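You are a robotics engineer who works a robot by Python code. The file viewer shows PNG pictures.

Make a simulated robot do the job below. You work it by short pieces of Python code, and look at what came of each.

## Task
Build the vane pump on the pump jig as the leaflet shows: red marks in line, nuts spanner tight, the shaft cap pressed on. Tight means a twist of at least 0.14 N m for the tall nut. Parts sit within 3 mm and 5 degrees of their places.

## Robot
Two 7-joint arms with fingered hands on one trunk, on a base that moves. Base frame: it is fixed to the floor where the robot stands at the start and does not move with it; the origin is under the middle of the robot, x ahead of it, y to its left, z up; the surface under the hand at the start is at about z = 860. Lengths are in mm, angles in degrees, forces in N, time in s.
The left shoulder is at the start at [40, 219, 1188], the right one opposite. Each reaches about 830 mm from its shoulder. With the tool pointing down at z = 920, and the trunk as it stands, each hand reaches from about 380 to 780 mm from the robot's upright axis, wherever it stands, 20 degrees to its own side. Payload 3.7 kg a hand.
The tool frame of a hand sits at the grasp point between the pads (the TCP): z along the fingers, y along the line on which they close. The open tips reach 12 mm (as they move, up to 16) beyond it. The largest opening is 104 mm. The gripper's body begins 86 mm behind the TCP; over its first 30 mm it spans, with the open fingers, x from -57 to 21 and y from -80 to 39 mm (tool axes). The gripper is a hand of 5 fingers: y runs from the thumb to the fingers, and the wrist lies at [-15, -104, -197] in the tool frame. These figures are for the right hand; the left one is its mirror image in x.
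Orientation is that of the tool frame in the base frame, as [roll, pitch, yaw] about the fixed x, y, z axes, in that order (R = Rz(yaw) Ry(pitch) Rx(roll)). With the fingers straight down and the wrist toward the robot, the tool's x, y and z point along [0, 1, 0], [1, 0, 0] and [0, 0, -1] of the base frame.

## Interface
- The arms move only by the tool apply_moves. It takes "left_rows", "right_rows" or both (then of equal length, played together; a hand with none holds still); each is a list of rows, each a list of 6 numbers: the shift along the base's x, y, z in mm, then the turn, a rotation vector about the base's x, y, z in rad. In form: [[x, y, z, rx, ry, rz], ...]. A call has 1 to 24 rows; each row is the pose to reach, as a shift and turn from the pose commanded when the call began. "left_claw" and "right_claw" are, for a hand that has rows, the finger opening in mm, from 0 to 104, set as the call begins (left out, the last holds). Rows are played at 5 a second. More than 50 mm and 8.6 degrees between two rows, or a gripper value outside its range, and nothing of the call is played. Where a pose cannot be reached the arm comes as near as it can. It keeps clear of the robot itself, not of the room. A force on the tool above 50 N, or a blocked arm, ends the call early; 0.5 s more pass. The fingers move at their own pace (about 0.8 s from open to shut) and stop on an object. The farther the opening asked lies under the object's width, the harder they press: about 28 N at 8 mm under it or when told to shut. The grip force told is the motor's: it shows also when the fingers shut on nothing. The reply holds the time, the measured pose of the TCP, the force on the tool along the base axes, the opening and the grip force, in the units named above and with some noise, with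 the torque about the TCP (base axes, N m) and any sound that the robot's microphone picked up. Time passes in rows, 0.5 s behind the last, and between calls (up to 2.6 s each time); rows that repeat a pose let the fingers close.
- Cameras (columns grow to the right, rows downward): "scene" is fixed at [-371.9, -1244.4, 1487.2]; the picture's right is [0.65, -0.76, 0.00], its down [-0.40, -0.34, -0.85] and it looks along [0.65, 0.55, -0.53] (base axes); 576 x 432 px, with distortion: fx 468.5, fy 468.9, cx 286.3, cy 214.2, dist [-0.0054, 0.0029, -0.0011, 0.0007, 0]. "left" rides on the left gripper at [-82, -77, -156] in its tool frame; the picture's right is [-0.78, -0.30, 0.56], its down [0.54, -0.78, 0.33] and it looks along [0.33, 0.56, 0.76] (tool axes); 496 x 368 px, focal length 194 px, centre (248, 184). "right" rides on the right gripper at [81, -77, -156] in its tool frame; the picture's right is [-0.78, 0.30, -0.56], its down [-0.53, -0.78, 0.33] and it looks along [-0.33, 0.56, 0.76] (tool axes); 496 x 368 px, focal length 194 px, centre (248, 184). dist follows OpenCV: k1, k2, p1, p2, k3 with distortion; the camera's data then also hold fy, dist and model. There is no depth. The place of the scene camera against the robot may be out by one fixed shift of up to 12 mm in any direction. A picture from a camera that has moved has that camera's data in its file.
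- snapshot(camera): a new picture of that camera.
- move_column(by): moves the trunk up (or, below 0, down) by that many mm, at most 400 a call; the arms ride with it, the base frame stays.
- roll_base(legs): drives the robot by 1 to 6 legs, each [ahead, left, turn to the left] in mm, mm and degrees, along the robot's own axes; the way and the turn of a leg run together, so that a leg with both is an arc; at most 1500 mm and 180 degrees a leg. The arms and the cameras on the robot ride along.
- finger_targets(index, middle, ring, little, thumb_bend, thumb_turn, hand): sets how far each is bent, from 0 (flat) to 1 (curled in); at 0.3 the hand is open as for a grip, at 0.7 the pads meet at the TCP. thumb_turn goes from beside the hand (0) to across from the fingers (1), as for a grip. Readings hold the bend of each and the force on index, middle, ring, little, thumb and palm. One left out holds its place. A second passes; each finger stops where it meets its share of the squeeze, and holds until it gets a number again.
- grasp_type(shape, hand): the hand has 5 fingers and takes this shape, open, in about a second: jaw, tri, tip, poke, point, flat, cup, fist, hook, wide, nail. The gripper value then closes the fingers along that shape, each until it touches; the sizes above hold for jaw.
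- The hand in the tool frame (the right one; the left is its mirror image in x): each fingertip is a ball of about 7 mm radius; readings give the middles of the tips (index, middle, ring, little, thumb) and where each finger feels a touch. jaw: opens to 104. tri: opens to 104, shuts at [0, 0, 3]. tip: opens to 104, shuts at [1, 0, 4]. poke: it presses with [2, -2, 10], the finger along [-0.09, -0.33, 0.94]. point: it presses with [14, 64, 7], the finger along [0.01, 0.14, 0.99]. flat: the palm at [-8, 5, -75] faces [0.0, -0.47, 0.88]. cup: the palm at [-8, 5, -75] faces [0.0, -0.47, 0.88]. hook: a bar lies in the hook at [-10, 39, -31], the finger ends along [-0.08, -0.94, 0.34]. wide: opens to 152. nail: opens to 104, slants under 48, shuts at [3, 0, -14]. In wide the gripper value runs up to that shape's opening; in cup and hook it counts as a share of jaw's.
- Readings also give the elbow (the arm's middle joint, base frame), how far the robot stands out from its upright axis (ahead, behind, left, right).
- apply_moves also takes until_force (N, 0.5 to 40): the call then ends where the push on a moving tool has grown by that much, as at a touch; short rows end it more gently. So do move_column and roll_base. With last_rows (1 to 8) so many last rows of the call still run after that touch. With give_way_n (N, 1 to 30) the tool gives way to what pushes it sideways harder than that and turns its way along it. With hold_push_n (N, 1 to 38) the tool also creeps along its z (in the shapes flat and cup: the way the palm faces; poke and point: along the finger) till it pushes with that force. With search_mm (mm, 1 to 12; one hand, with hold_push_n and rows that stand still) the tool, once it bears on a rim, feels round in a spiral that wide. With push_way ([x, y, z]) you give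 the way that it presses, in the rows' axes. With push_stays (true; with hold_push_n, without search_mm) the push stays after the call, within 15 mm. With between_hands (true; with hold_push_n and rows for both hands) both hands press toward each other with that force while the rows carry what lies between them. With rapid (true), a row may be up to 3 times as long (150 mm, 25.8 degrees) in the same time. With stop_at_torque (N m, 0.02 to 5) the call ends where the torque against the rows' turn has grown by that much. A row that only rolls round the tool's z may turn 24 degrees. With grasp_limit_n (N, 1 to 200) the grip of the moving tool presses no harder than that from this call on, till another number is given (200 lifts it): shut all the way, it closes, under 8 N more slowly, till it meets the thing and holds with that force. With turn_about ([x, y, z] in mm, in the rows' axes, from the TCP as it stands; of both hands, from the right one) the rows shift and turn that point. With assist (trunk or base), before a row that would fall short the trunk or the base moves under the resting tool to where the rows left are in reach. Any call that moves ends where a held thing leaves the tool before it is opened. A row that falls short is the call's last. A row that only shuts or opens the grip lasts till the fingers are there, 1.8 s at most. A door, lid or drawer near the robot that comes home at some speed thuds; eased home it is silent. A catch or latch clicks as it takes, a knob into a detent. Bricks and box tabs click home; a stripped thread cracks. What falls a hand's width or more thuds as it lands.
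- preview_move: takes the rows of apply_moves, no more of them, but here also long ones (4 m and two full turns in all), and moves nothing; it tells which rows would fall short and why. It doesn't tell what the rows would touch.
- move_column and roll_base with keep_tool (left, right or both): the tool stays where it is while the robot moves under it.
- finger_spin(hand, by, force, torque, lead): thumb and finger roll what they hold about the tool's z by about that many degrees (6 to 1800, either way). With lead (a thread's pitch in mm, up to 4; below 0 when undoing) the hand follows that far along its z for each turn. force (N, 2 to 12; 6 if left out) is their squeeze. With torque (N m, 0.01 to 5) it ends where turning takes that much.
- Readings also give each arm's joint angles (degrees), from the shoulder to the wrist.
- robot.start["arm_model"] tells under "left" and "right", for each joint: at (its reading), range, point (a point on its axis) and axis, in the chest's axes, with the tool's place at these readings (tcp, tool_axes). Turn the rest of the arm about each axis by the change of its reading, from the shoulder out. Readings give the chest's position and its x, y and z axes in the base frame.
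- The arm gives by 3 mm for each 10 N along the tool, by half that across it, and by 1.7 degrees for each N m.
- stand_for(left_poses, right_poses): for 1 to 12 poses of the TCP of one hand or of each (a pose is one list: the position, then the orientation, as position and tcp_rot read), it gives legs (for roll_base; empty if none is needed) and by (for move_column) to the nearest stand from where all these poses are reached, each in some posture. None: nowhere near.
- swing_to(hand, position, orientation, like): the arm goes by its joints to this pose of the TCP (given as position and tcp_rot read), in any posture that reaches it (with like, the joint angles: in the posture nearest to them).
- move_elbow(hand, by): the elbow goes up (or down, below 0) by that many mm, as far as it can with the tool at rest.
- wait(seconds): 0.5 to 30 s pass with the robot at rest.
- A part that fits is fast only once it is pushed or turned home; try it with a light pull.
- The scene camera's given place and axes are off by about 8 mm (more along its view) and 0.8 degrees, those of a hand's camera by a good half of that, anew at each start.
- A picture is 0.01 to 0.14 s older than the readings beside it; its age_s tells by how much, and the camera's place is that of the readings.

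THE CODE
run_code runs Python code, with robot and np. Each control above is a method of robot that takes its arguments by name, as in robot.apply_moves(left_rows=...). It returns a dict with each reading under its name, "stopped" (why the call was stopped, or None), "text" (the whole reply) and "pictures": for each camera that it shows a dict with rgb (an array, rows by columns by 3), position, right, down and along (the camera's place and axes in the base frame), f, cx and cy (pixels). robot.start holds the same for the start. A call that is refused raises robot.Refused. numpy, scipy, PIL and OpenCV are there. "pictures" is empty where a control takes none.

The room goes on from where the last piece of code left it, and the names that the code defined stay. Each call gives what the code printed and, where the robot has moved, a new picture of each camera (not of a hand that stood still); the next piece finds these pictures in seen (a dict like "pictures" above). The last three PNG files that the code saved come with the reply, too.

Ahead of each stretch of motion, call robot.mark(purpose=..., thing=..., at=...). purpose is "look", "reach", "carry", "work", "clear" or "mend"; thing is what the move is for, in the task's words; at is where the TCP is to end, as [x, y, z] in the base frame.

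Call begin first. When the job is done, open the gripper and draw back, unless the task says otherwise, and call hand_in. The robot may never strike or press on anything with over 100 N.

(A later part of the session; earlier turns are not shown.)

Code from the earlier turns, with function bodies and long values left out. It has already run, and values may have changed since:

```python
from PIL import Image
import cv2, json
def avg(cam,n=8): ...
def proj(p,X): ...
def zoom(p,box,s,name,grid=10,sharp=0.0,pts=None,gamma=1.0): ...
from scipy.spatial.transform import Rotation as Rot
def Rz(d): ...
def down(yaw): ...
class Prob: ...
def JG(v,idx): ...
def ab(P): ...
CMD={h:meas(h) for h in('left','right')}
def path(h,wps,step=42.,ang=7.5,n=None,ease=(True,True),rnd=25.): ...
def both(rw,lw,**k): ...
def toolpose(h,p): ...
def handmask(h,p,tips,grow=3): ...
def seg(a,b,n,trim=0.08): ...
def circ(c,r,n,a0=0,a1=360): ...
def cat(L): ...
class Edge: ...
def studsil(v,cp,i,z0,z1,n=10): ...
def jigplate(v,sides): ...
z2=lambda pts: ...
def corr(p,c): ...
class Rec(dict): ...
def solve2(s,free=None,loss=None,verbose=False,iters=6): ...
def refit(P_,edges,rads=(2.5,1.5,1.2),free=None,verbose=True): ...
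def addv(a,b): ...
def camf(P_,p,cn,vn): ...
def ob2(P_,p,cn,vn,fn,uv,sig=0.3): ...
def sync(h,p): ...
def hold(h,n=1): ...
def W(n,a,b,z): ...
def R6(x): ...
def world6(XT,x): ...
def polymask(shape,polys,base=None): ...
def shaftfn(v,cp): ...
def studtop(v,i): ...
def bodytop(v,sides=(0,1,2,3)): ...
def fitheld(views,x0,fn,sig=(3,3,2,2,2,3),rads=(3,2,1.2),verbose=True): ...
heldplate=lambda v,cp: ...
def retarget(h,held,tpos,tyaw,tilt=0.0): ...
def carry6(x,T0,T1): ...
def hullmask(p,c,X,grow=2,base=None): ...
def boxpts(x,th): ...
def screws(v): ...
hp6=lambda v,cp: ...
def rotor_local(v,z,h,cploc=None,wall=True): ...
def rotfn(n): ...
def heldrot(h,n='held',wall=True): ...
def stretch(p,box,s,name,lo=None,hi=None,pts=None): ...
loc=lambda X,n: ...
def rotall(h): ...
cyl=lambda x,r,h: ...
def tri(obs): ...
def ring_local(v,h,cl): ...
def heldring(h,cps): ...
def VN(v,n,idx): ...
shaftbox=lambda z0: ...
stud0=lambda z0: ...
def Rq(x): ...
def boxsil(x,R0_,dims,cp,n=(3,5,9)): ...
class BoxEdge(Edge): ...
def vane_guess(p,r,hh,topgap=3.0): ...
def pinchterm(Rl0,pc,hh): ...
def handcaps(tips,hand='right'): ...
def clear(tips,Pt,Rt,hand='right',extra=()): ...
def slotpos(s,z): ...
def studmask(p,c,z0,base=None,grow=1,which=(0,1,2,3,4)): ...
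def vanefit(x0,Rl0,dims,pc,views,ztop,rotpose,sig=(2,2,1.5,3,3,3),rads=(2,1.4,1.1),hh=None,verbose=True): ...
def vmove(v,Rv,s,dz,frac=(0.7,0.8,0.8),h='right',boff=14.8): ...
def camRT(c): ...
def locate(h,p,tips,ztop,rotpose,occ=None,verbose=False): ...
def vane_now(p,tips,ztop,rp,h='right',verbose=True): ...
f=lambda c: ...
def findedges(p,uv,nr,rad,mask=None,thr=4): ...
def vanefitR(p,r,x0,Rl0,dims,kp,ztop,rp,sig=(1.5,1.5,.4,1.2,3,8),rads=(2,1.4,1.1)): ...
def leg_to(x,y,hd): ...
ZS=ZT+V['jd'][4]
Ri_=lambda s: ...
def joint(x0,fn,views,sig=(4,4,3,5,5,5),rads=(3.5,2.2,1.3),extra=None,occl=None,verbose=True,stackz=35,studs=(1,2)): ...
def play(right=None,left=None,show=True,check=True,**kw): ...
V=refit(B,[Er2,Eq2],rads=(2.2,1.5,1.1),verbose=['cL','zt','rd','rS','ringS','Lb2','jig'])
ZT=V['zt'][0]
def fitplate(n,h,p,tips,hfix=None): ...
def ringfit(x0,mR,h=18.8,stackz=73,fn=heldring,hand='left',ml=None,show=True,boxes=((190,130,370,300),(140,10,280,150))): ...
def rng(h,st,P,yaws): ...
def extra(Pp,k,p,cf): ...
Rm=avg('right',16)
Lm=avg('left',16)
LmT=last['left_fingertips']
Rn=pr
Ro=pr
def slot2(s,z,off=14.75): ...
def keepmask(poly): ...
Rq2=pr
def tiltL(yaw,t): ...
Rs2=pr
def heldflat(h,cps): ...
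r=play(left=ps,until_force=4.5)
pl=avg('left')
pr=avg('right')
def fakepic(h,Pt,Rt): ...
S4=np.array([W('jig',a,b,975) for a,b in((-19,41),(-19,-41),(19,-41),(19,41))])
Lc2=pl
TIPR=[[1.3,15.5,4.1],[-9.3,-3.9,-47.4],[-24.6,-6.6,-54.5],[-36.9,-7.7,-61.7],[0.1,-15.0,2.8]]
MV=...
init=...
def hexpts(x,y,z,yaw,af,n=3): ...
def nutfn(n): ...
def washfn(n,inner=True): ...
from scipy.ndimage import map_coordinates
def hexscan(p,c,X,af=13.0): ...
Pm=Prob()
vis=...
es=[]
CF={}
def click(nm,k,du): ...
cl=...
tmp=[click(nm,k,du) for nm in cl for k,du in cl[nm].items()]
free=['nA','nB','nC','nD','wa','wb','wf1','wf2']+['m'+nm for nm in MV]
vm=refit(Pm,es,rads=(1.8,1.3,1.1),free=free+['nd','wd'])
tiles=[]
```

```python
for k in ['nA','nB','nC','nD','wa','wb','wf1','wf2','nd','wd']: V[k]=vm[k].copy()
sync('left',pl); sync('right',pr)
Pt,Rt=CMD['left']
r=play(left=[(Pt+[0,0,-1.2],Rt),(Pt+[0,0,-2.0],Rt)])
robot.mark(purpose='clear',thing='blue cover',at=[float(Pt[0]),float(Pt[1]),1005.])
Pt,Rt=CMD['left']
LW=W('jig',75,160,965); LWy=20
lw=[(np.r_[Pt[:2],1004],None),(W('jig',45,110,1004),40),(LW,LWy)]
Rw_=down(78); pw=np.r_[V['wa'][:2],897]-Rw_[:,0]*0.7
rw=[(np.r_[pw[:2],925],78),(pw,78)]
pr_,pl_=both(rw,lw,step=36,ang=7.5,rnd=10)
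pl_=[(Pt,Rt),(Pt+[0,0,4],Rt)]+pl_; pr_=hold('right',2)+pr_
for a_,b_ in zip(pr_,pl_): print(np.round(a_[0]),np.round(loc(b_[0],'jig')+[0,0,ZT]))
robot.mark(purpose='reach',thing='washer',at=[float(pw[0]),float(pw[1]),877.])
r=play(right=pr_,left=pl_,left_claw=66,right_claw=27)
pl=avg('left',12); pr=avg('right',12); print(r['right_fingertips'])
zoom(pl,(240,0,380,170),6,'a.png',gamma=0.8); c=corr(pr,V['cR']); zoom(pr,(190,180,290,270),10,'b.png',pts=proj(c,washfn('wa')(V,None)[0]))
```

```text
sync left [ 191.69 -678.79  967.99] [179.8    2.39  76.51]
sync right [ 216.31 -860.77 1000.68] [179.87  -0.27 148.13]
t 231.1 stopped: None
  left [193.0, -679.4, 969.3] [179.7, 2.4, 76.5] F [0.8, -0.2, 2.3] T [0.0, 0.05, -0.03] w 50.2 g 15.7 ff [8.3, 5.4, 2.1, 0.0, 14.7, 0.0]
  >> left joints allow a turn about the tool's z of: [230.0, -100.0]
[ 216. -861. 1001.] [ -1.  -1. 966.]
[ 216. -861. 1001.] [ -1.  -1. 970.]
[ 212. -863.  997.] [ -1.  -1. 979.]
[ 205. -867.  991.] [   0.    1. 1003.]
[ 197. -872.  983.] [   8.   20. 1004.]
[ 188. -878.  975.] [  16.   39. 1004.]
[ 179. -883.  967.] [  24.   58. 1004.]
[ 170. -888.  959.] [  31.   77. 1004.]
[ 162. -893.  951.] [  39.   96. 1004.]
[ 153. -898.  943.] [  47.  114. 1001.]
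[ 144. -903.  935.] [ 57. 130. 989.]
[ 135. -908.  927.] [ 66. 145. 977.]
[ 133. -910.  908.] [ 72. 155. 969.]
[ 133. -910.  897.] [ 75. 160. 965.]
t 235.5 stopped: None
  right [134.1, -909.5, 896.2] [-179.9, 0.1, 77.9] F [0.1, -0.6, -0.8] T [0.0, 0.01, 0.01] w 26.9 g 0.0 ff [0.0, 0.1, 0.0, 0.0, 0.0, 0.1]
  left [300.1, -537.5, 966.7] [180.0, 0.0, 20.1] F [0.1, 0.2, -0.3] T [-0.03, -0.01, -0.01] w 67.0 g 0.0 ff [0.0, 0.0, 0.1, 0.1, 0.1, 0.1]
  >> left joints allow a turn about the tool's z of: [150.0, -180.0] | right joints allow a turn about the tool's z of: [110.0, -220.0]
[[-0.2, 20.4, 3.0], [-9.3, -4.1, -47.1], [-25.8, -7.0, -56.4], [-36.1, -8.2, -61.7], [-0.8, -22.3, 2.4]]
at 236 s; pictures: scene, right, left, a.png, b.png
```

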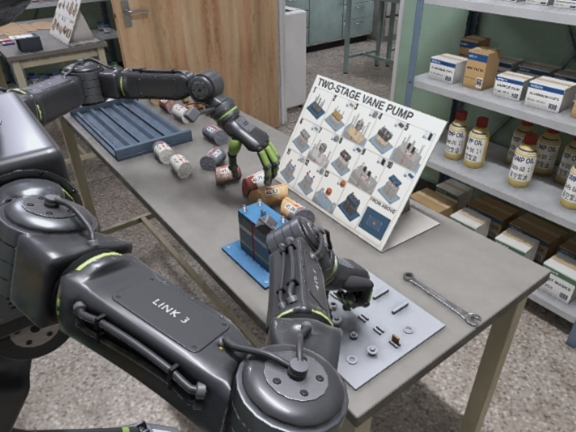

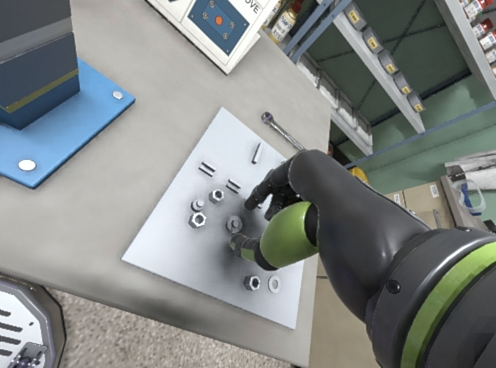

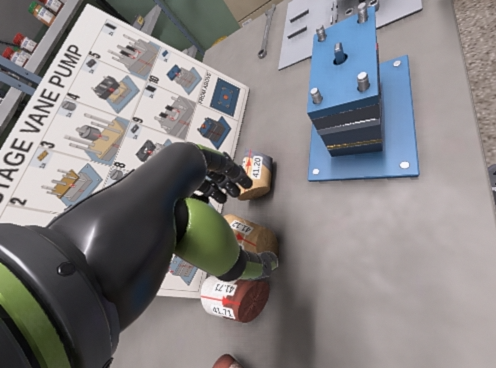

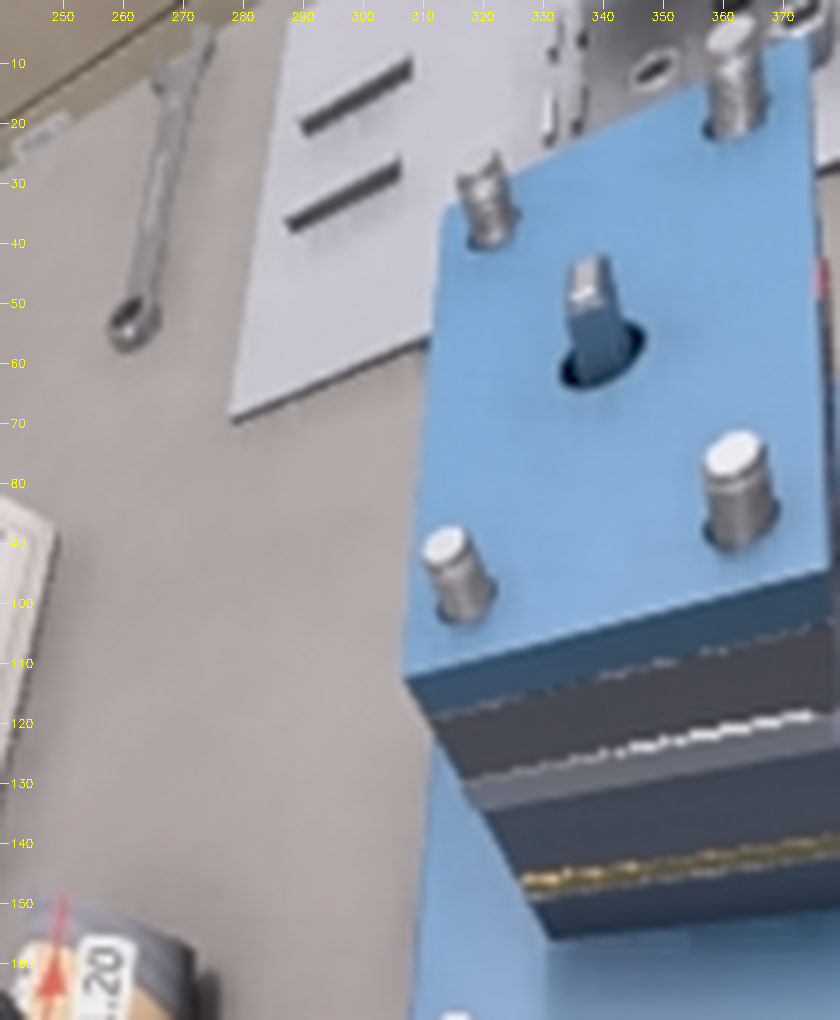

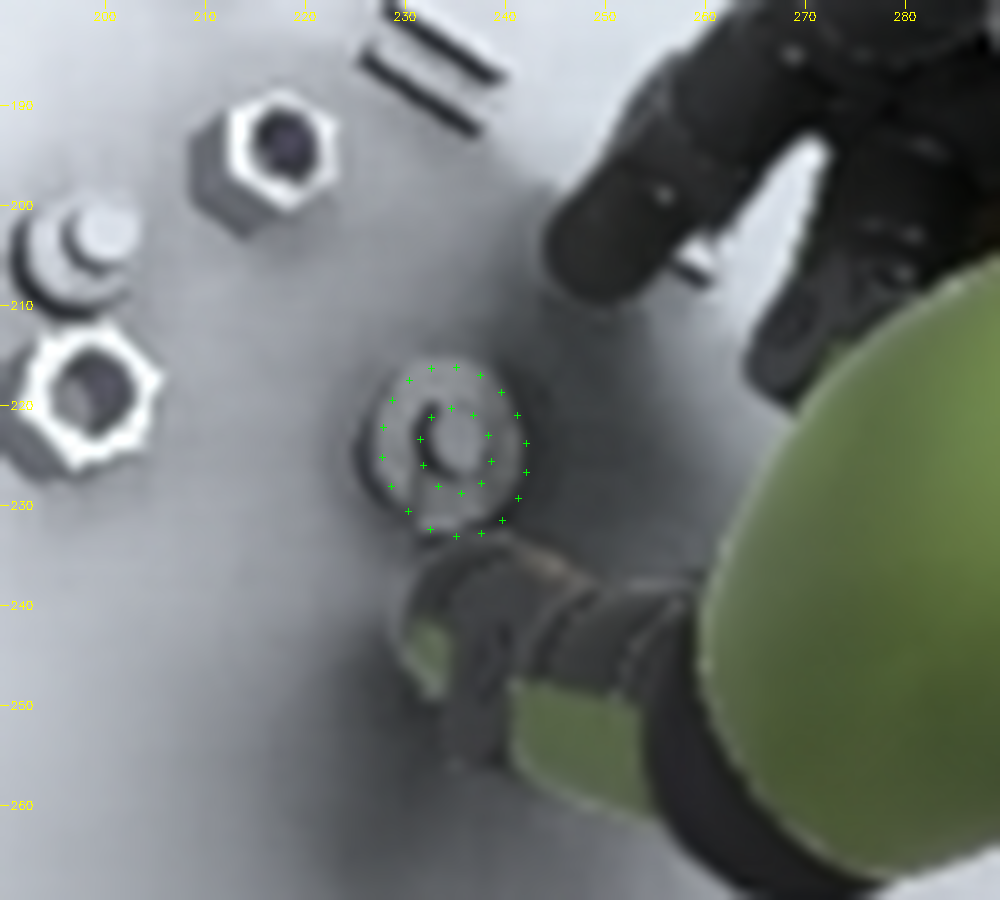

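```python
def matfit(n,p,tips,h='right',others=(),show=None,inner=None):
    Pp=Prob(); Pp.v=dict(V); cn='cR' if h=='right' else 'cL'; cf=camf(Pp,p,cn,'vw0')
    isn=n[0]=='n'; Pp.add(n,V[n],(3,3,0.3,3) if isn else (3,3,0.3))
    fn=nutfn(n) if isn else washfn(n,n[1]=='f' if inner is None else inner)
    e=Edge(p,cf,fn,handmask(h,p,tips,1)); v=refit(Pp,[e],rads=(2.2,1.4,1.1),free=[n])
    Pt,Rt=toolpose(h,p); print(n,'in tool',Rt.T@(v[n][:3]-Pt))
    if show:
        c=cf(v); u=proj(c,v[n][None,:3])[0]; zoom(p,(u[0]-35,u[1]-35,u[0]+35,u[1]+35),13,show,gamma=0.8,pts=proj(c,fn(v,None)[0]))
    return v[n]
Xw=matfit('wa',pr,r['right_fingertips'],show='a.png'); sync('right',pr); sync('left',pl)
# a left pose that keeps the space above all studs in view
LR=down(16)@Rot.from_rotvec(np.radians(-7)*np.array([-0.85,-0.5,0])).as_matrix()
for s in(-1,1):
    LR=down(16)@Rot.from_rotvec(np.radians(s*8)*np.array([-0.85,-0.5,0])).as_matrix()
    p=fakepic('left',W('jig',72,152,970),LR); print(s,np.round(proj(p,S4+[0,0,20])).tolist(),np.round(loc(p['position'],'jig')))
```

```text
wa [ 133.5  -908.36  873.78] +- [0.22 0.25 0.3 ]
wrms 0.535 16
wa in tool [-0.   -0.14 23.22]
sync right [ 133.64 -908.33  896.99] [179.98   0.13  77.99]
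sync left [ 299.18 -537.59  965.55] [179.96   0.06  20.15]
-1 [[334.0, 66.0], [327.0, -16.0], [285.0, 12.0], [286.0, 86.0]] [-37. 160. 268.]
1 [[342.0, 89.0], [339.0, 37.0], [304.0, 54.0], [300.0, 103.0]] [-36. 203. 261.]
at 236 s; pictures: a.png
```

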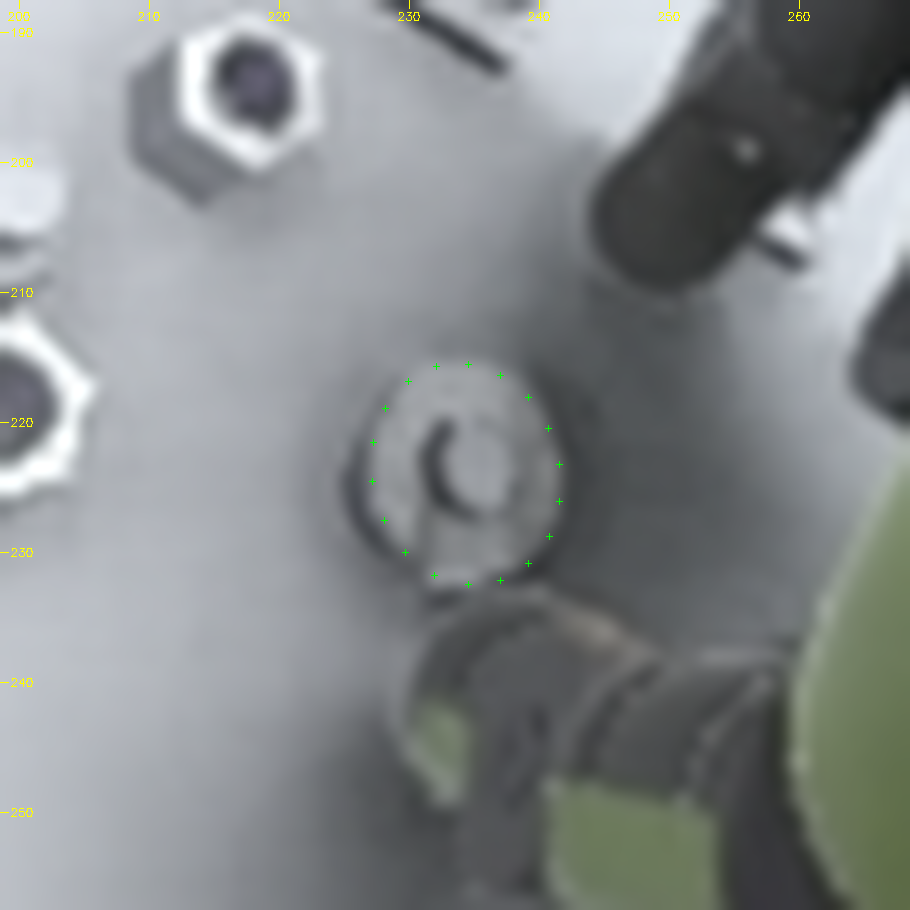

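```python
Pt,Rt=CMD['right']; pk=np.r_[Xw[:2],876.6]-Rt@np.array([0.2,-0.6,0])
ps=[(np.r_[pk[:2],z],Rt) for z in (891,883,878.5,876.6)]
r=play(right=ps)
pr=avg('right',8); Xw=matfit('wa',pr,r['right_fingertips'],show='a.png'); print(r['right_fingertips'],r.get('right_touch'))
```

```text
t 236.7 stopped: None
  right [132.9, -908.3, 878.9] [-179.8, 0.1, 77.9] F [0.2, 0.1, -0.2] T [0.02, 0.01, -0.04] w 26.9 g 0.1 ff [0.2, 0.0, 0.0, 0.0, 0.0, 0.0]
  >> right joints allow a turn about the tool's z of: [110.0, -220.0]
wa [ 132.87 -909.05  873.83] +- [0.25 0.27 0.3 ]
wrms 0.775 14
wa in tool [-0.15  1.04  3.73]
[[-0.2, 20.4, 3.0], [-9.3, -4.1, -47.1], [-25.8, -7.0, -56.4], [-36.1, -8.2, -61.7], [-0.8, -22.3, 2.4]] None
at 237 s; pictures: scene, right, a.png
```

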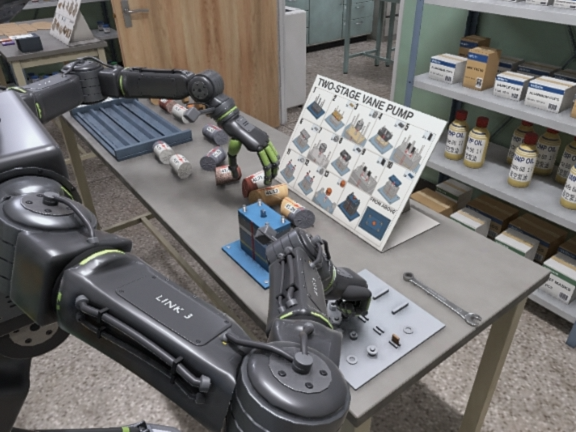

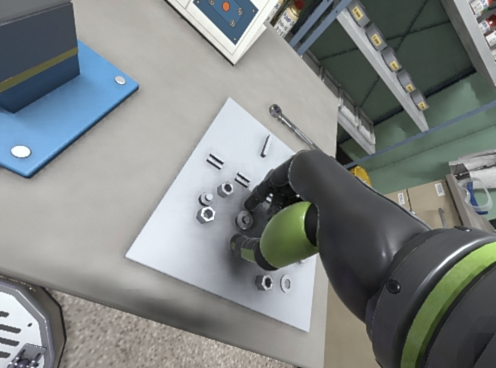

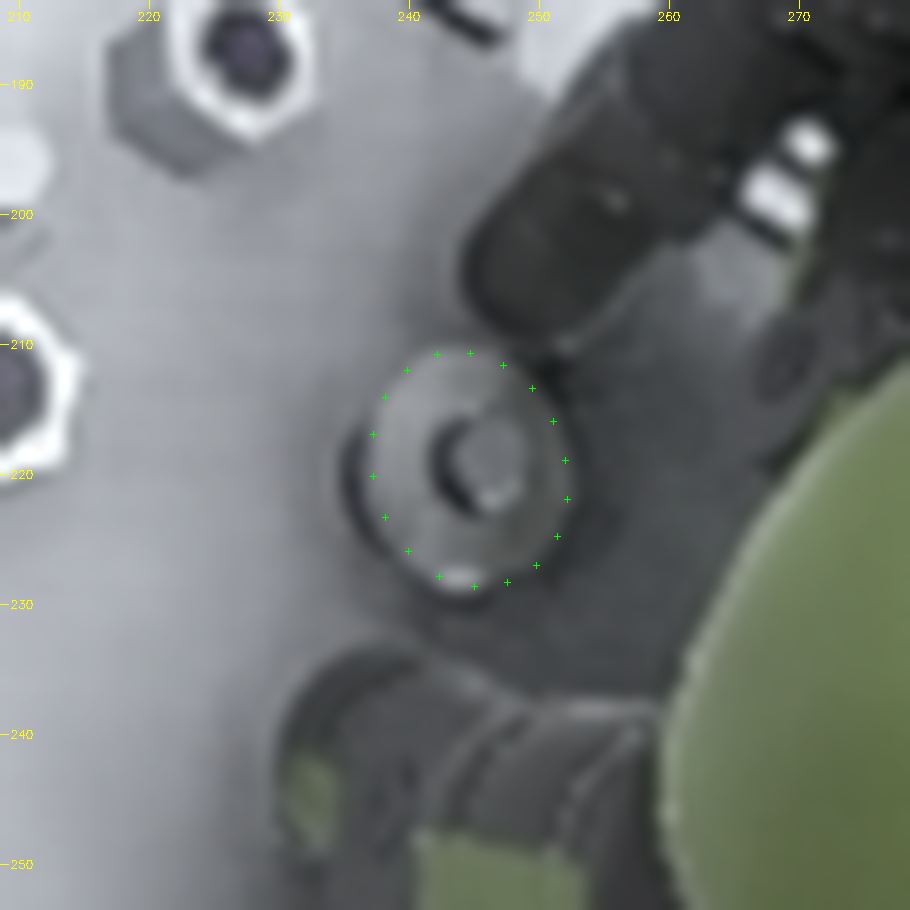

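```python
sync('right',pr); Pt,Rt=CMD['right']; Pq=Pt+Rt@np.array([-0.2,1.0,1.4])
r=play(right=[(Pq,Rt)]*4,right_claw=0,grasp_limit_n=5)
print(r['right_fingertips'],r.get('right_touch'))
pr=avg('right',8); Xw=matfit('wa',pr,r['right_fingertips'],show='a.png')
```

```text
sync right [ 131.89 -908.68  877.57] [-179.93    0.13   77.98]
t 238.0 stopped: None
  right [133.4, -908.1, 878.3] [180.0, 0.1, 77.9] F [-0.3, -1.6, 4.0] T [0.01, -0.06, 0.0] w 13.2 g 5.0 ff [8.6, 0.1, 0.0, 0.0, 5.1, 0.0]
  >> right joints allow a turn about the tool's z of: [110.0, -220.0]
[[1.4, 12.6, 4.0], [-8.4, -4.8, -49.7], [-25.0, -7.6, -57.4], [-36.0, -8.1, -65.0], [0.3, -14.4, 2.5]] [[1.1, 11.3, 7.5], None, None, None, [1.2, -9.2, 3.3]]
wa [ 132.06 -908.58  873.76] +- [0.46 0.32 0.3 ]
wrms 0.499 5
wa in tool [-0.7  -1.84  2.93]
at 238 s; pictures: scene, right, a.png
```

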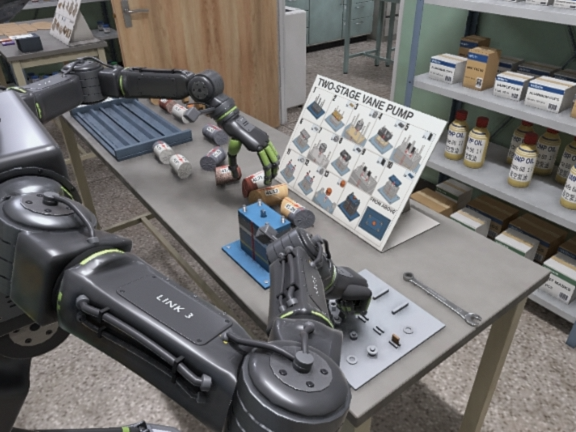

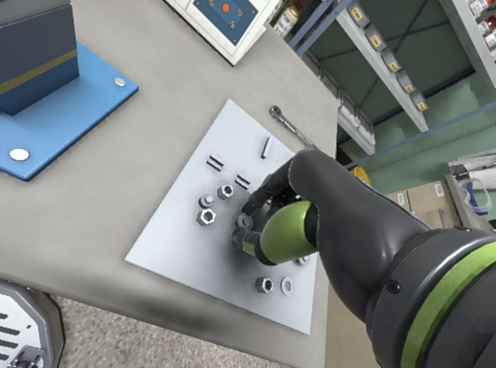

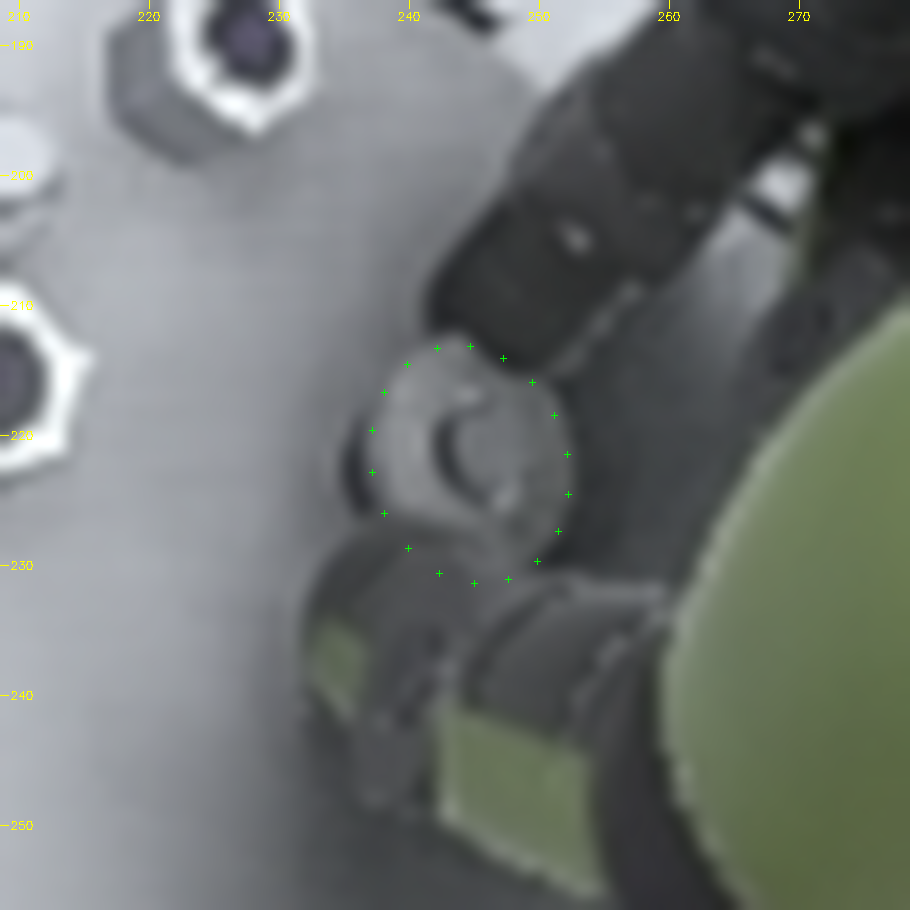

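```python
ST=[JG(V,['S%d'%i])[0] for i in range(4)]; print(np.round(ST,1))
sync('right',pr); Pt,Rt=CMD['right']
R78=down(78); tg=np.r_[ST[0][:2],991]-R78@np.array([0,-1,0])
sv=CMD['right']; CMD['right']=(Pt+[0,0,7],Rt)
rw=[(np.r_[Pt[:2],905],None),(np.array([165,-780,1004.]),78),(np.r_[tg[:2],1008],78),(tg,78)]
LR=down(16)@Rot.from_rotvec(np.radians(8)*np.array([-0.85,-0.5,0])).as_matrix(); LW=W('jig',72,148,968)
pr_,pl_=both(rw,[(LW,LR)],step=40,rnd=10); CMD['right']=sv
pr_=[(Pt+[0,0,2.5],Rt),(Pt+[0,0,7],Rt)]+pr_; pl_=hold('left',2)+pl_
for a_ in pr_: print(np.round(a_[0]),end=' ')
robot.mark(purpose='carry',thing='washer',at=[float(tg[0]),float(tg[1]),978.])
r=play(right=pr_,left=pl_); print(r['right_fingertips'],r.get('right_touch'))
pr=avg('right',12); pl=avg('left',12)
zoom(pr,(205,185,285,265),12,'a.png',gamma=0.8); zoom(pl,(290,40,390,140),10,'b.png',gamma=0.7)
```

```text
[[ 182.6 -633.6  979. ]
 [ 165.5 -714.   979. ]
 [ 202.7 -721.9  979. ]
 [ 219.8 -641.6  979. ]]
sync right [ 134.   -908.27  876.7 ] [179.93   0.08  78.05]
[ 134. -908.  879.] [ 134. -908.  884.] [ 134. -908.  900.] [ 139. -887.  921.] [ 146. -858.  944.] [ 153. -829.  966.] [ 160. -800.  989.] [ 167. -768. 1004.] [ 171. -731. 1005.] [ 176. -693. 1006.] [ 181. -656. 1007.] [ 184. -634. 1002.] [ 184. -634.  991.] t 241.8 stopped: None
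  right [184.1, -637.4, 990.2] [-179.9, 0.2, 77.9] F [0.0, 0.4, 0.2] T [0.01, 0.01, 0.01] w 10.0 g 5.3 ff [4.0, 0.0, 0.0, 0.0, 4.1, 0.1]
  left [295.7, -547.7, 967.7] [173.2, 3.9, 15.9] F [0.7, -0.1, -0.5] T [-0.03, -0.01, -0.02] w 67.0 g 0.0 ff [0.0, 0.0, 0.0, 0.0, 0.0, 0.1]
  >> left joints allow a turn about the tool's z of: [140.0, -200.0] | right joints allow a turn about the tool's z of: [90.0, -240.0]
[[1.5, 9.5, 3.9], [-9.6, -2.5, -56.9], [-25.7, -5.0, -63.8], [-36.4, -5.9, -70.3], [0.2, -14.7, 3.9]] [[1.1, 6.3, 4.2], None, None, None, [-0.1, -10.5, 3.5]]
at 242 s; pictures: scene, right, left, a.png, b.png
```

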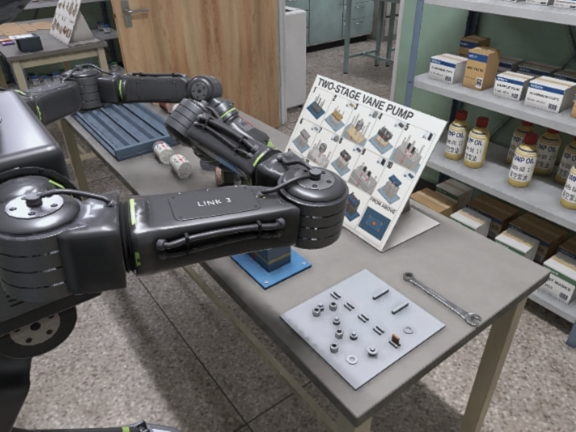

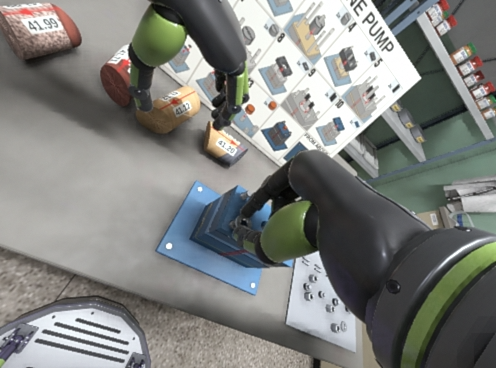

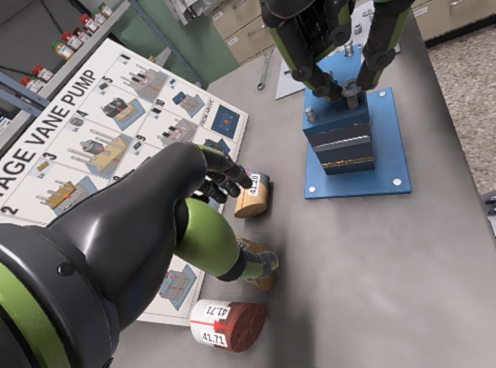

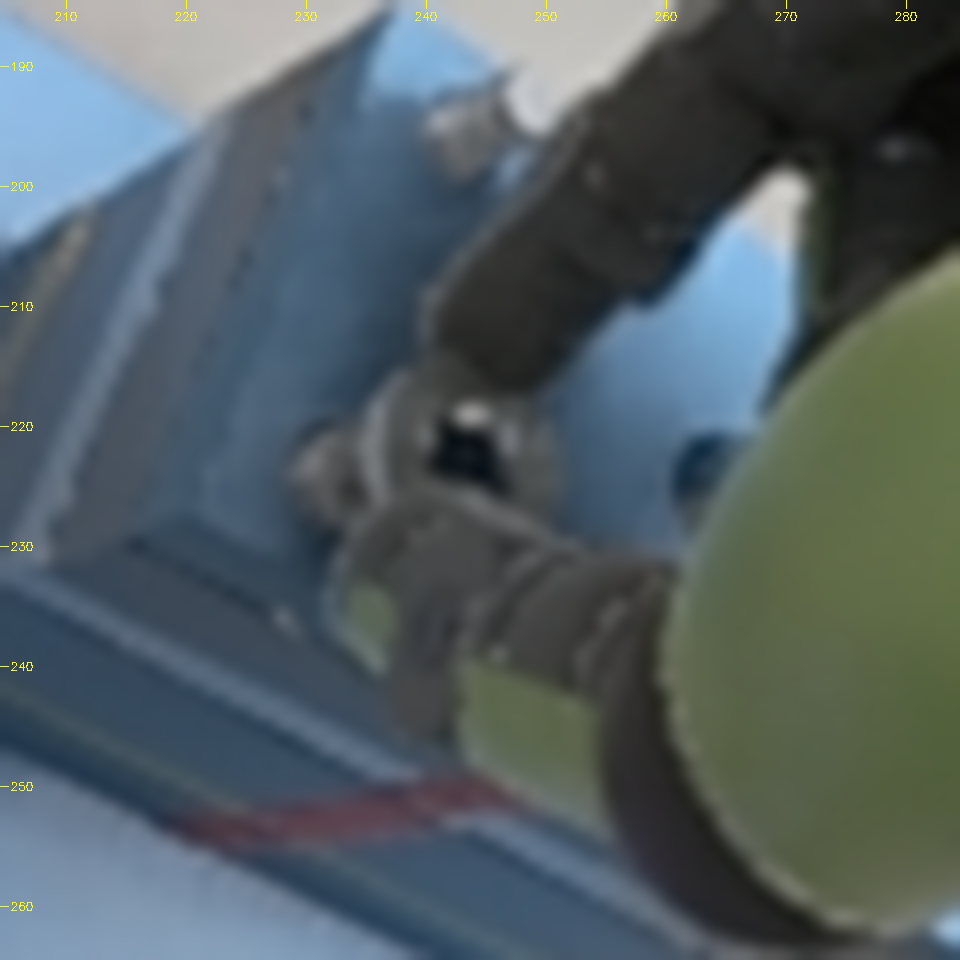

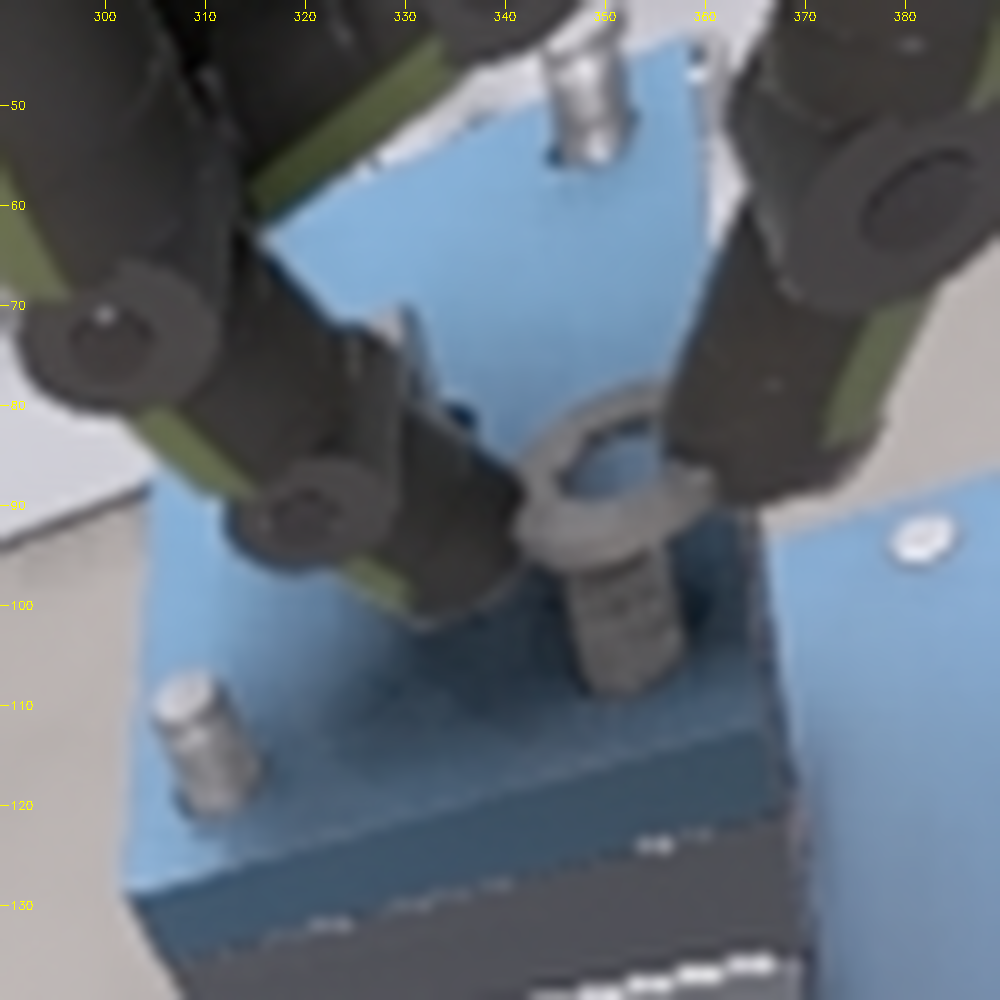

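```python
ZC=963.7
def capmask(p,c,Pt,Rt,tips,grow=0.0,hand='right',only=None):
    m=np.zeros((368,496),np.uint8)
    for n,a,b,rr in handcaps(tips,hand):
        if only and n not in only: continue
        g=grow+(0 if n in('f0d','td') else 3.5)
        for s in np.linspace(0,1,12):
            X=Pt+Rt@(a+s*(b-a)); d=(X-c['position'])@c['along']
            if d<20: continue
            u=proj(c,X[None])[0]
            if np.abs(u).max()<3000: cv2.circle(m,(int(round(u[0]*8)),int(round(u[1]*8))),int(8*194*(rr+g)/d),1,-1,shift=3)
    return m
def washer3(th):
    def mk(cp0,x0):
        cl=R6(x0).T@(cp0-x0[:3]); a=np.degrees(np.arctan2(cl[1],cl[0]))
        return lambda v,cp:world6(cat([circ((0,0,0),v['wd'][0],20,a+75,a+285),circ((0,0,0),v['wd'][1],12),circ((0,0,-v['wt'][0]),v['wd'][0],10,a-65,a+65)]),v['held'])
    return mk
V['wt']=np.array([2.4]); V['cov']=np.r_[W('jig',0,0,ZC),0,0,V['jig'][2]]
def coverfn(v,cp):
    a,b=v['dim'][:2]; return world6(cat([seg((-a,b,0),(-a,-b,0),20),seg((-a,-b,0),(a,-b,0),11),seg((a,-b,0),(a,b,0),20),seg((a,b,0),(-a,b,0),11)]),v['cov'])
DONE={}   # stud -> height of what already sits on it
def heldfit(mk,x0,si,rr,sig=(3,3,2,8,8,10),rads=(3,2,1.3),occr=10,occh=3,show=True,extra_free=(),mR=None,mL=None,useR=True):
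    Pt,Rt=toolpose('right',pr); tips=rr['right_fingertips']
    Pp=Prob(); Pp.v=dict(V); Pp.add('held',x0,sig); Pp.add('cov',V['cov'],(.4,.4,.4,.05,.05,.4)); Pp.add('wt',V['wt'],(0.5,)); es=[]; fns=[]; cfs=[]
    occ=np.array([x0[:3]+[occr*np.cos(a),occr*np.sin(a),z] for a in np.arange(0,6.3,.5) for z in(0,-occh)])
    for k,(h,p) in enumerate([('right',pr),('left',pl)]):
        cn='cR' if h=='right' else 'cL'; cf=camf(Pp,p,cn,'vw%d'%k); Pp.pr['vw%d'%k]=(np.zeros(9),np.array([.12,.12,.12,.9,.9,.9,1e-3,1e-3,1e-3])); c=corr(p,V[cn]); cfs.append(cf)
        if h=='right': m0=handmask(h,p,tips,0); m1=handmask(h,p,tips,3); mx=mR
        else: own=handmask(h,p,rr['left_fingertips'],3); m0=capmask(p,c,Pt,Rt,tips,-0.5)|own; m1=capmask(p,c,Pt,Rt,tips,2.5)|own; mx=mL
        if mx is not None: m0=m0|mx
        fn=mk(c['position'],x0); fns.append(fn)
        if h=='left' or useR: es.append(Edge(p,cf,fn,m0))
        ms=hullmask(p,c,occ,2,m1); mc=ms
        for i in range(4): mc=hullmask(p,c,np.array([ST[i]+[10*np.cos(a),10*np.sin(a),z] for a in np.arange(0,6.3,.5) for z in(-16,-12)]+[ST[i]+[8*np.cos(a),8*np.sin(a),0] for a in np.arange(0,6.3,.5)]) if i in DONE else np.array([ST[i]+[4*np.cos(a),4*np.sin(a),z] for a in np.arange(0,6.3,.5) for z in(-16,0)]),1,mc)
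        free_st=[i for i in range(4) if DONE.get(i,0)<5]
        es.append(Edge(p,cf,lambda v,cp,fs=free_st:cat([studtop(v,i) for i in range(4) if i!=si]+[studsil(v,cp,i,ZC-ZT+5,ZS-ZT-3,5) for i in fs if (h=='left' or True)] if fs else [studtop(v,i) for i in range(4) if i!=si]),ms))
        es.append(Edge(p,cf,coverfn,mc))
        stack=hullmask(p,c,np.array([W('jig',a*30,b*54,z) for a in(-1,1) for b in(-1,1) for z in(ZT+5,ZC)]),2,ms)
        es.append(Edge(p,cf,lambda v,cp:screws(v),stack))
    v=refit(Pp,es,rads=rads,free=['held','cov','vw0','vw1']+list(extra_free),verbose=['held','vw0','vw1']+list(extra_free))
    Rj=Rz(V['jig'][2]); print('rel stud %d (a,b,z)'%si,Rj.T@(v['held'][:3]-ST[si]),'tilt(a,b axes)',Rj.T@np.degrees(Rot.from_matrix(R6(v['held'])@Rz(v['held'][5]).T).as_rotvec()),'in tool',Rt.T@(v['held'][:3]-Pt))
    if show:
        for k,(p,nm) in enumerate([(pr,'a.png'),(pl,'b.png')]):
            c=cfs[k](v); u=proj(c,v['held'][None,:3])[0]
            X=np.r_[fns[k](v,c['position'])[0],studtop(v,si)[0],studsil(v,c['position'],si,ZC-ZT+3,ZS-ZT-3,5)[0]]
            stretch(p,(u[0]-28,u[1]-22,u[0]+28,u[1]+30),16,nm,pts=proj(c,X))
    return v
Pt,Rt=toolpose('right',pr); x0=np.r_[Pt+Rt@np.array([0.3,-2.3,2.6]),0,0,0]
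v=heldfit(washer3(0),x0,0,r,extra_free=['wt'])
```

```text
wt [2.88] +- [0.27]
held [ 180.75 -634.97  987.82    1.35    3.01   -1.42] +- [0.17 0.46 0.43 1.81 1.84 9.35]
vw0 [ 0.05 -0.13  0.08 -0.55  0.3  -0.02  0.    0.    0.  ] +- [0.09 0.09 0.08 0.42 0.41 0.52 0.   0.   0.  ]
vw1 [-0.    0.11 -0.04  1.1   0.15  0.79  0.   -0.    0.  ] +- [0.07 0.07 0.06 0.3  0.33 0.33 0.   0.   0.  ]
wrms 0.549 208
rel stud 0 (a,b,z) [-1.54 -1.71  8.85] tilt(a,b axes) [ 0.77  3.21 -0.  ] in tool [ 0.76 -3.24  3.25]
at 242 s; pictures: a.png, b.png
```

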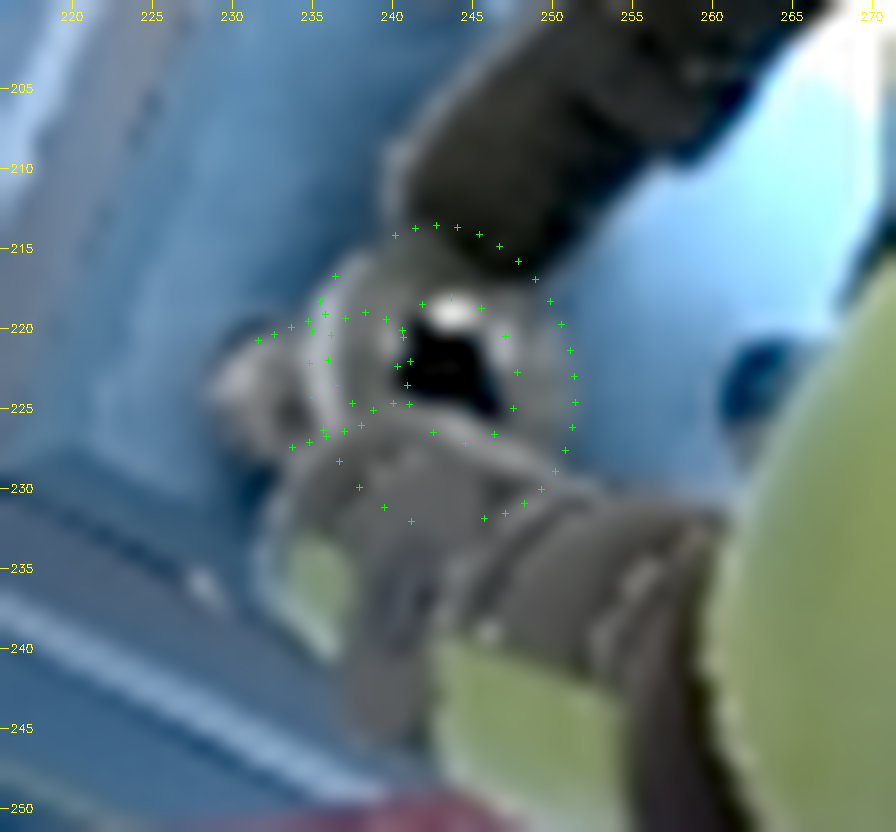

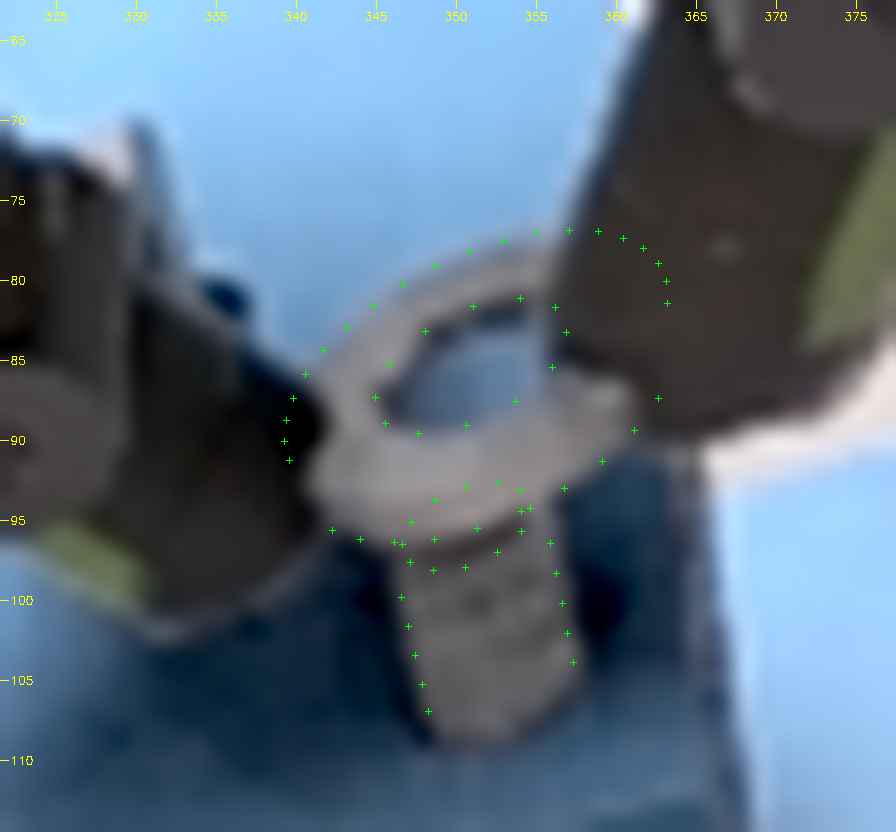

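```python
V['wt']=v['wt'].copy(); Rj=Rz(V['jig'][2])
Pt,Rt=CMD['right']; d=ST[0]-v['held'][:3]; tp=Pt+np.r_[d[:2]*0.8,0]
ps=[(tp+[0,0,-z],Rt) for z in (1,3.5,6,8.5,11,12.5)]
T0=toolpose('right',pr); r=play(right=ps,until_force=2.5); print(r['right_fingertips'],r.get('right_touch'))
pr=avg('right',8); pl=avg('left',8); x0=carry6(v['held'],T0,toolpose('right',pr))
v=heldfit(washer3(0),x0,0,r,rads=(2,1.3))
```

```text
t 243.6 stopped: stopped in row 6 (right hand): the force on the tool changed by as much as was asked; the commanded pose now lies on the row's line, as far along as the tool got
  right [186.3, -635.1, 981.1] [-179.9, 0.2, 77.9] F [0.3, -0.4, -0.2] T [0.01, -0.03, 0.0] w 8.5 g 4.7 ff [4.7, 0.0, 0.0, 0.0, 3.9, 0.0]
  >> right joints allow a turn about the tool's z of: [90.0, -240.0] | stopped in row 6 (right hand): the force on the tool changed by as much as was asked; the commanded pose now lies on the row's line, as far along as the tool got
[[1.5, 9.5, 3.9], [-9.6, -2.5, -56.9], [-25.7, -5.0, -63.8], [-36.4, -5.9, -70.3], [1.4, -14.2, 2.6]] [[0.9, 7.2, 5.7], None, None, None, [1.2, -10.7, 3.0]]
held [ 182.3  -632.41  976.9     3.37   -4.33   -1.46] +- [0.21 0.5  0.52 1.97 2.32 9.42]
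vw0 [ 0.02 -0.05  0.06  0.21 -0.16  0.26  0.    0.    0.  ] +- [0.09 0.09 0.08 0.44 0.46 0.52 0.   0.   0.  ]
vw1 [ 0.08  0.1  -0.01  0.94  0.55  0.54  0.   -0.    0.  ] +- [0.08 0.08 0.07 0.36 0.39 0.43 0.   0.   0.  ]
wrms 0.539 148
rel stud 0 (a,b,z) [-0.56  1.12 -2.08] tilt(a,b axes) [ 4.11 -3.64  0.  ] in tool [ 0.44 -2.93  3.15]
at 244 s; pictures: scene, right, a.png, b.png
```

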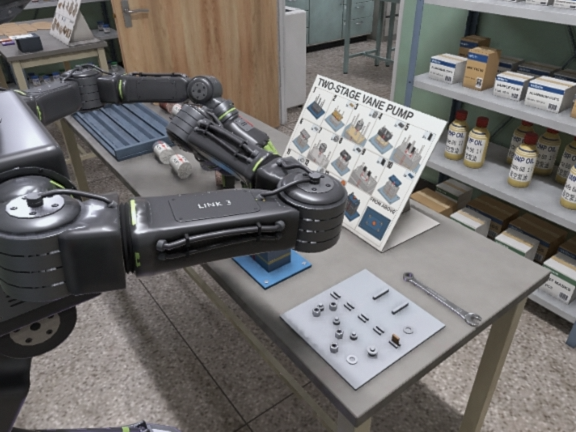

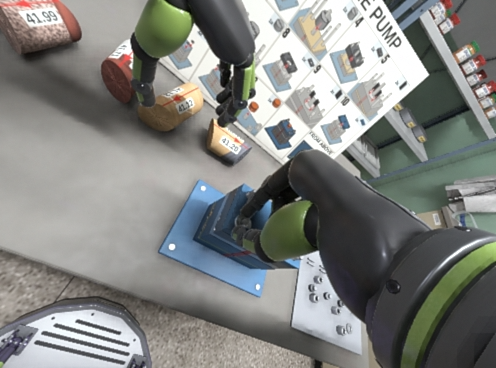

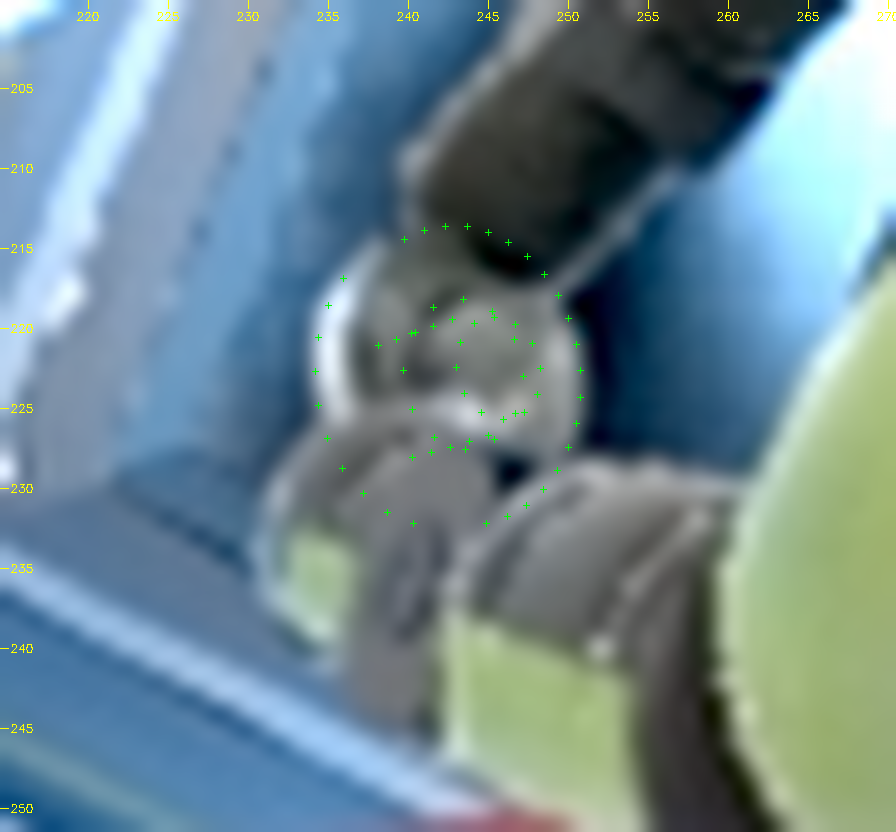

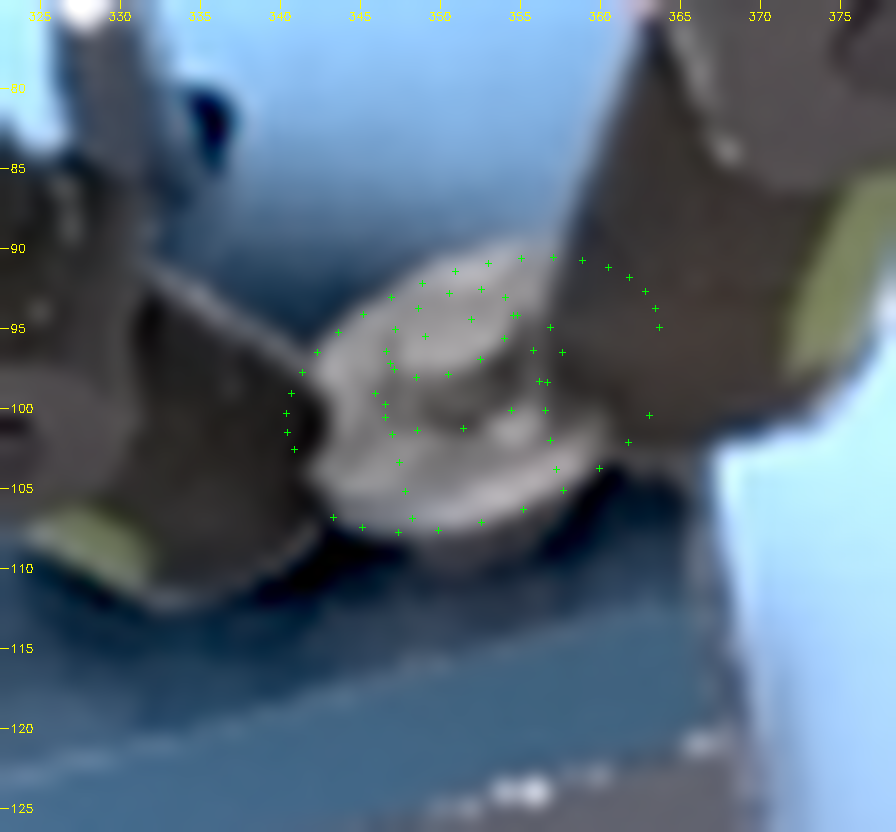

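```python
sync('right',pr); Pt,Rt=CMD['right']
Rw_=down(98); pw=np.r_[V['wb'][:2],893]-Rw_@np.array([0.3,-1,0])
sv=CMD['right']; CMD['right']=(Pt+[0,0,5],Rt)
ps=path('right',[(np.r_[Pt[:2],1004],None),(np.array([158,-790,1004.]),86),(np.r_[pw[:2],925],98),(pw,98)],step=42,rnd=10); CMD['right']=sv
ps=[(Pt,Rt),(Pt+[0,0,0.5],Rt),(Pt+[0,0,5],Rt)]+ps
for a_ in ps: print(np.round(a_[0]),end=' ')
robot.mark(purpose='reach',thing='washer',at=[float(pw[0]),float(pw[1]),877.])
r=play(right=ps,right_claw=27); print(r['right_fingertips'])
pr=avg('right',12); pl=avg('left',12); Xw=matfit('wb',pr,r['right_fingertips'],show='a.png'); zoom(pl,(290,40,390,140),10,'b.png',gamma=0.9)
```

```text
sync right [ 185.08 -633.43  980.05] [-179.95    0.3    78.01]
[ 185. -633.  980.] [ 185. -633.  981.] [ 185. -633.  985.] [ 184. -638. 1003.] [ 179. -670. 1004.] [ 172. -712. 1004.] [ 164. -753. 1004.] [ 157. -794. 1002.] [ 149. -833.  988.] [ 141. -871.  973.] [ 133. -910.  958.] [ 125. -948.  943.] [ 118. -986.  929.] [ 116. -996.  906.] [ 116. -996.  893.] t 248.2 stopped: None
  right [115.3, -996.7, 894.9] [-180.0, -0.4, 98.2] F [0.0, -0.7, -0.7] T [0.01, 0.01, 0.0] w 28.2 g 0.0 ff [0.0, 0.0, 0.1, 0.0, 0.0, 0.1]
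  >> right joints allow a turn about the tool's z of: [150.0, -180.0]
[[0.2, 21.6, 3.6], [-9.1, -3.5, -48.1], [-25.5, -7.2, -55.2], [-37.2, -8.4, -62.0], [1.1, -22.5, 2.4]]
wb [ 115.39 -994.67  873.26] +- [0.25 0.23 0.3 ]
wrms 0.432 15
wb in tool [-0.1   2.22 22.01]
at 248 s; pictures: scene, right, a.png, b.png
```

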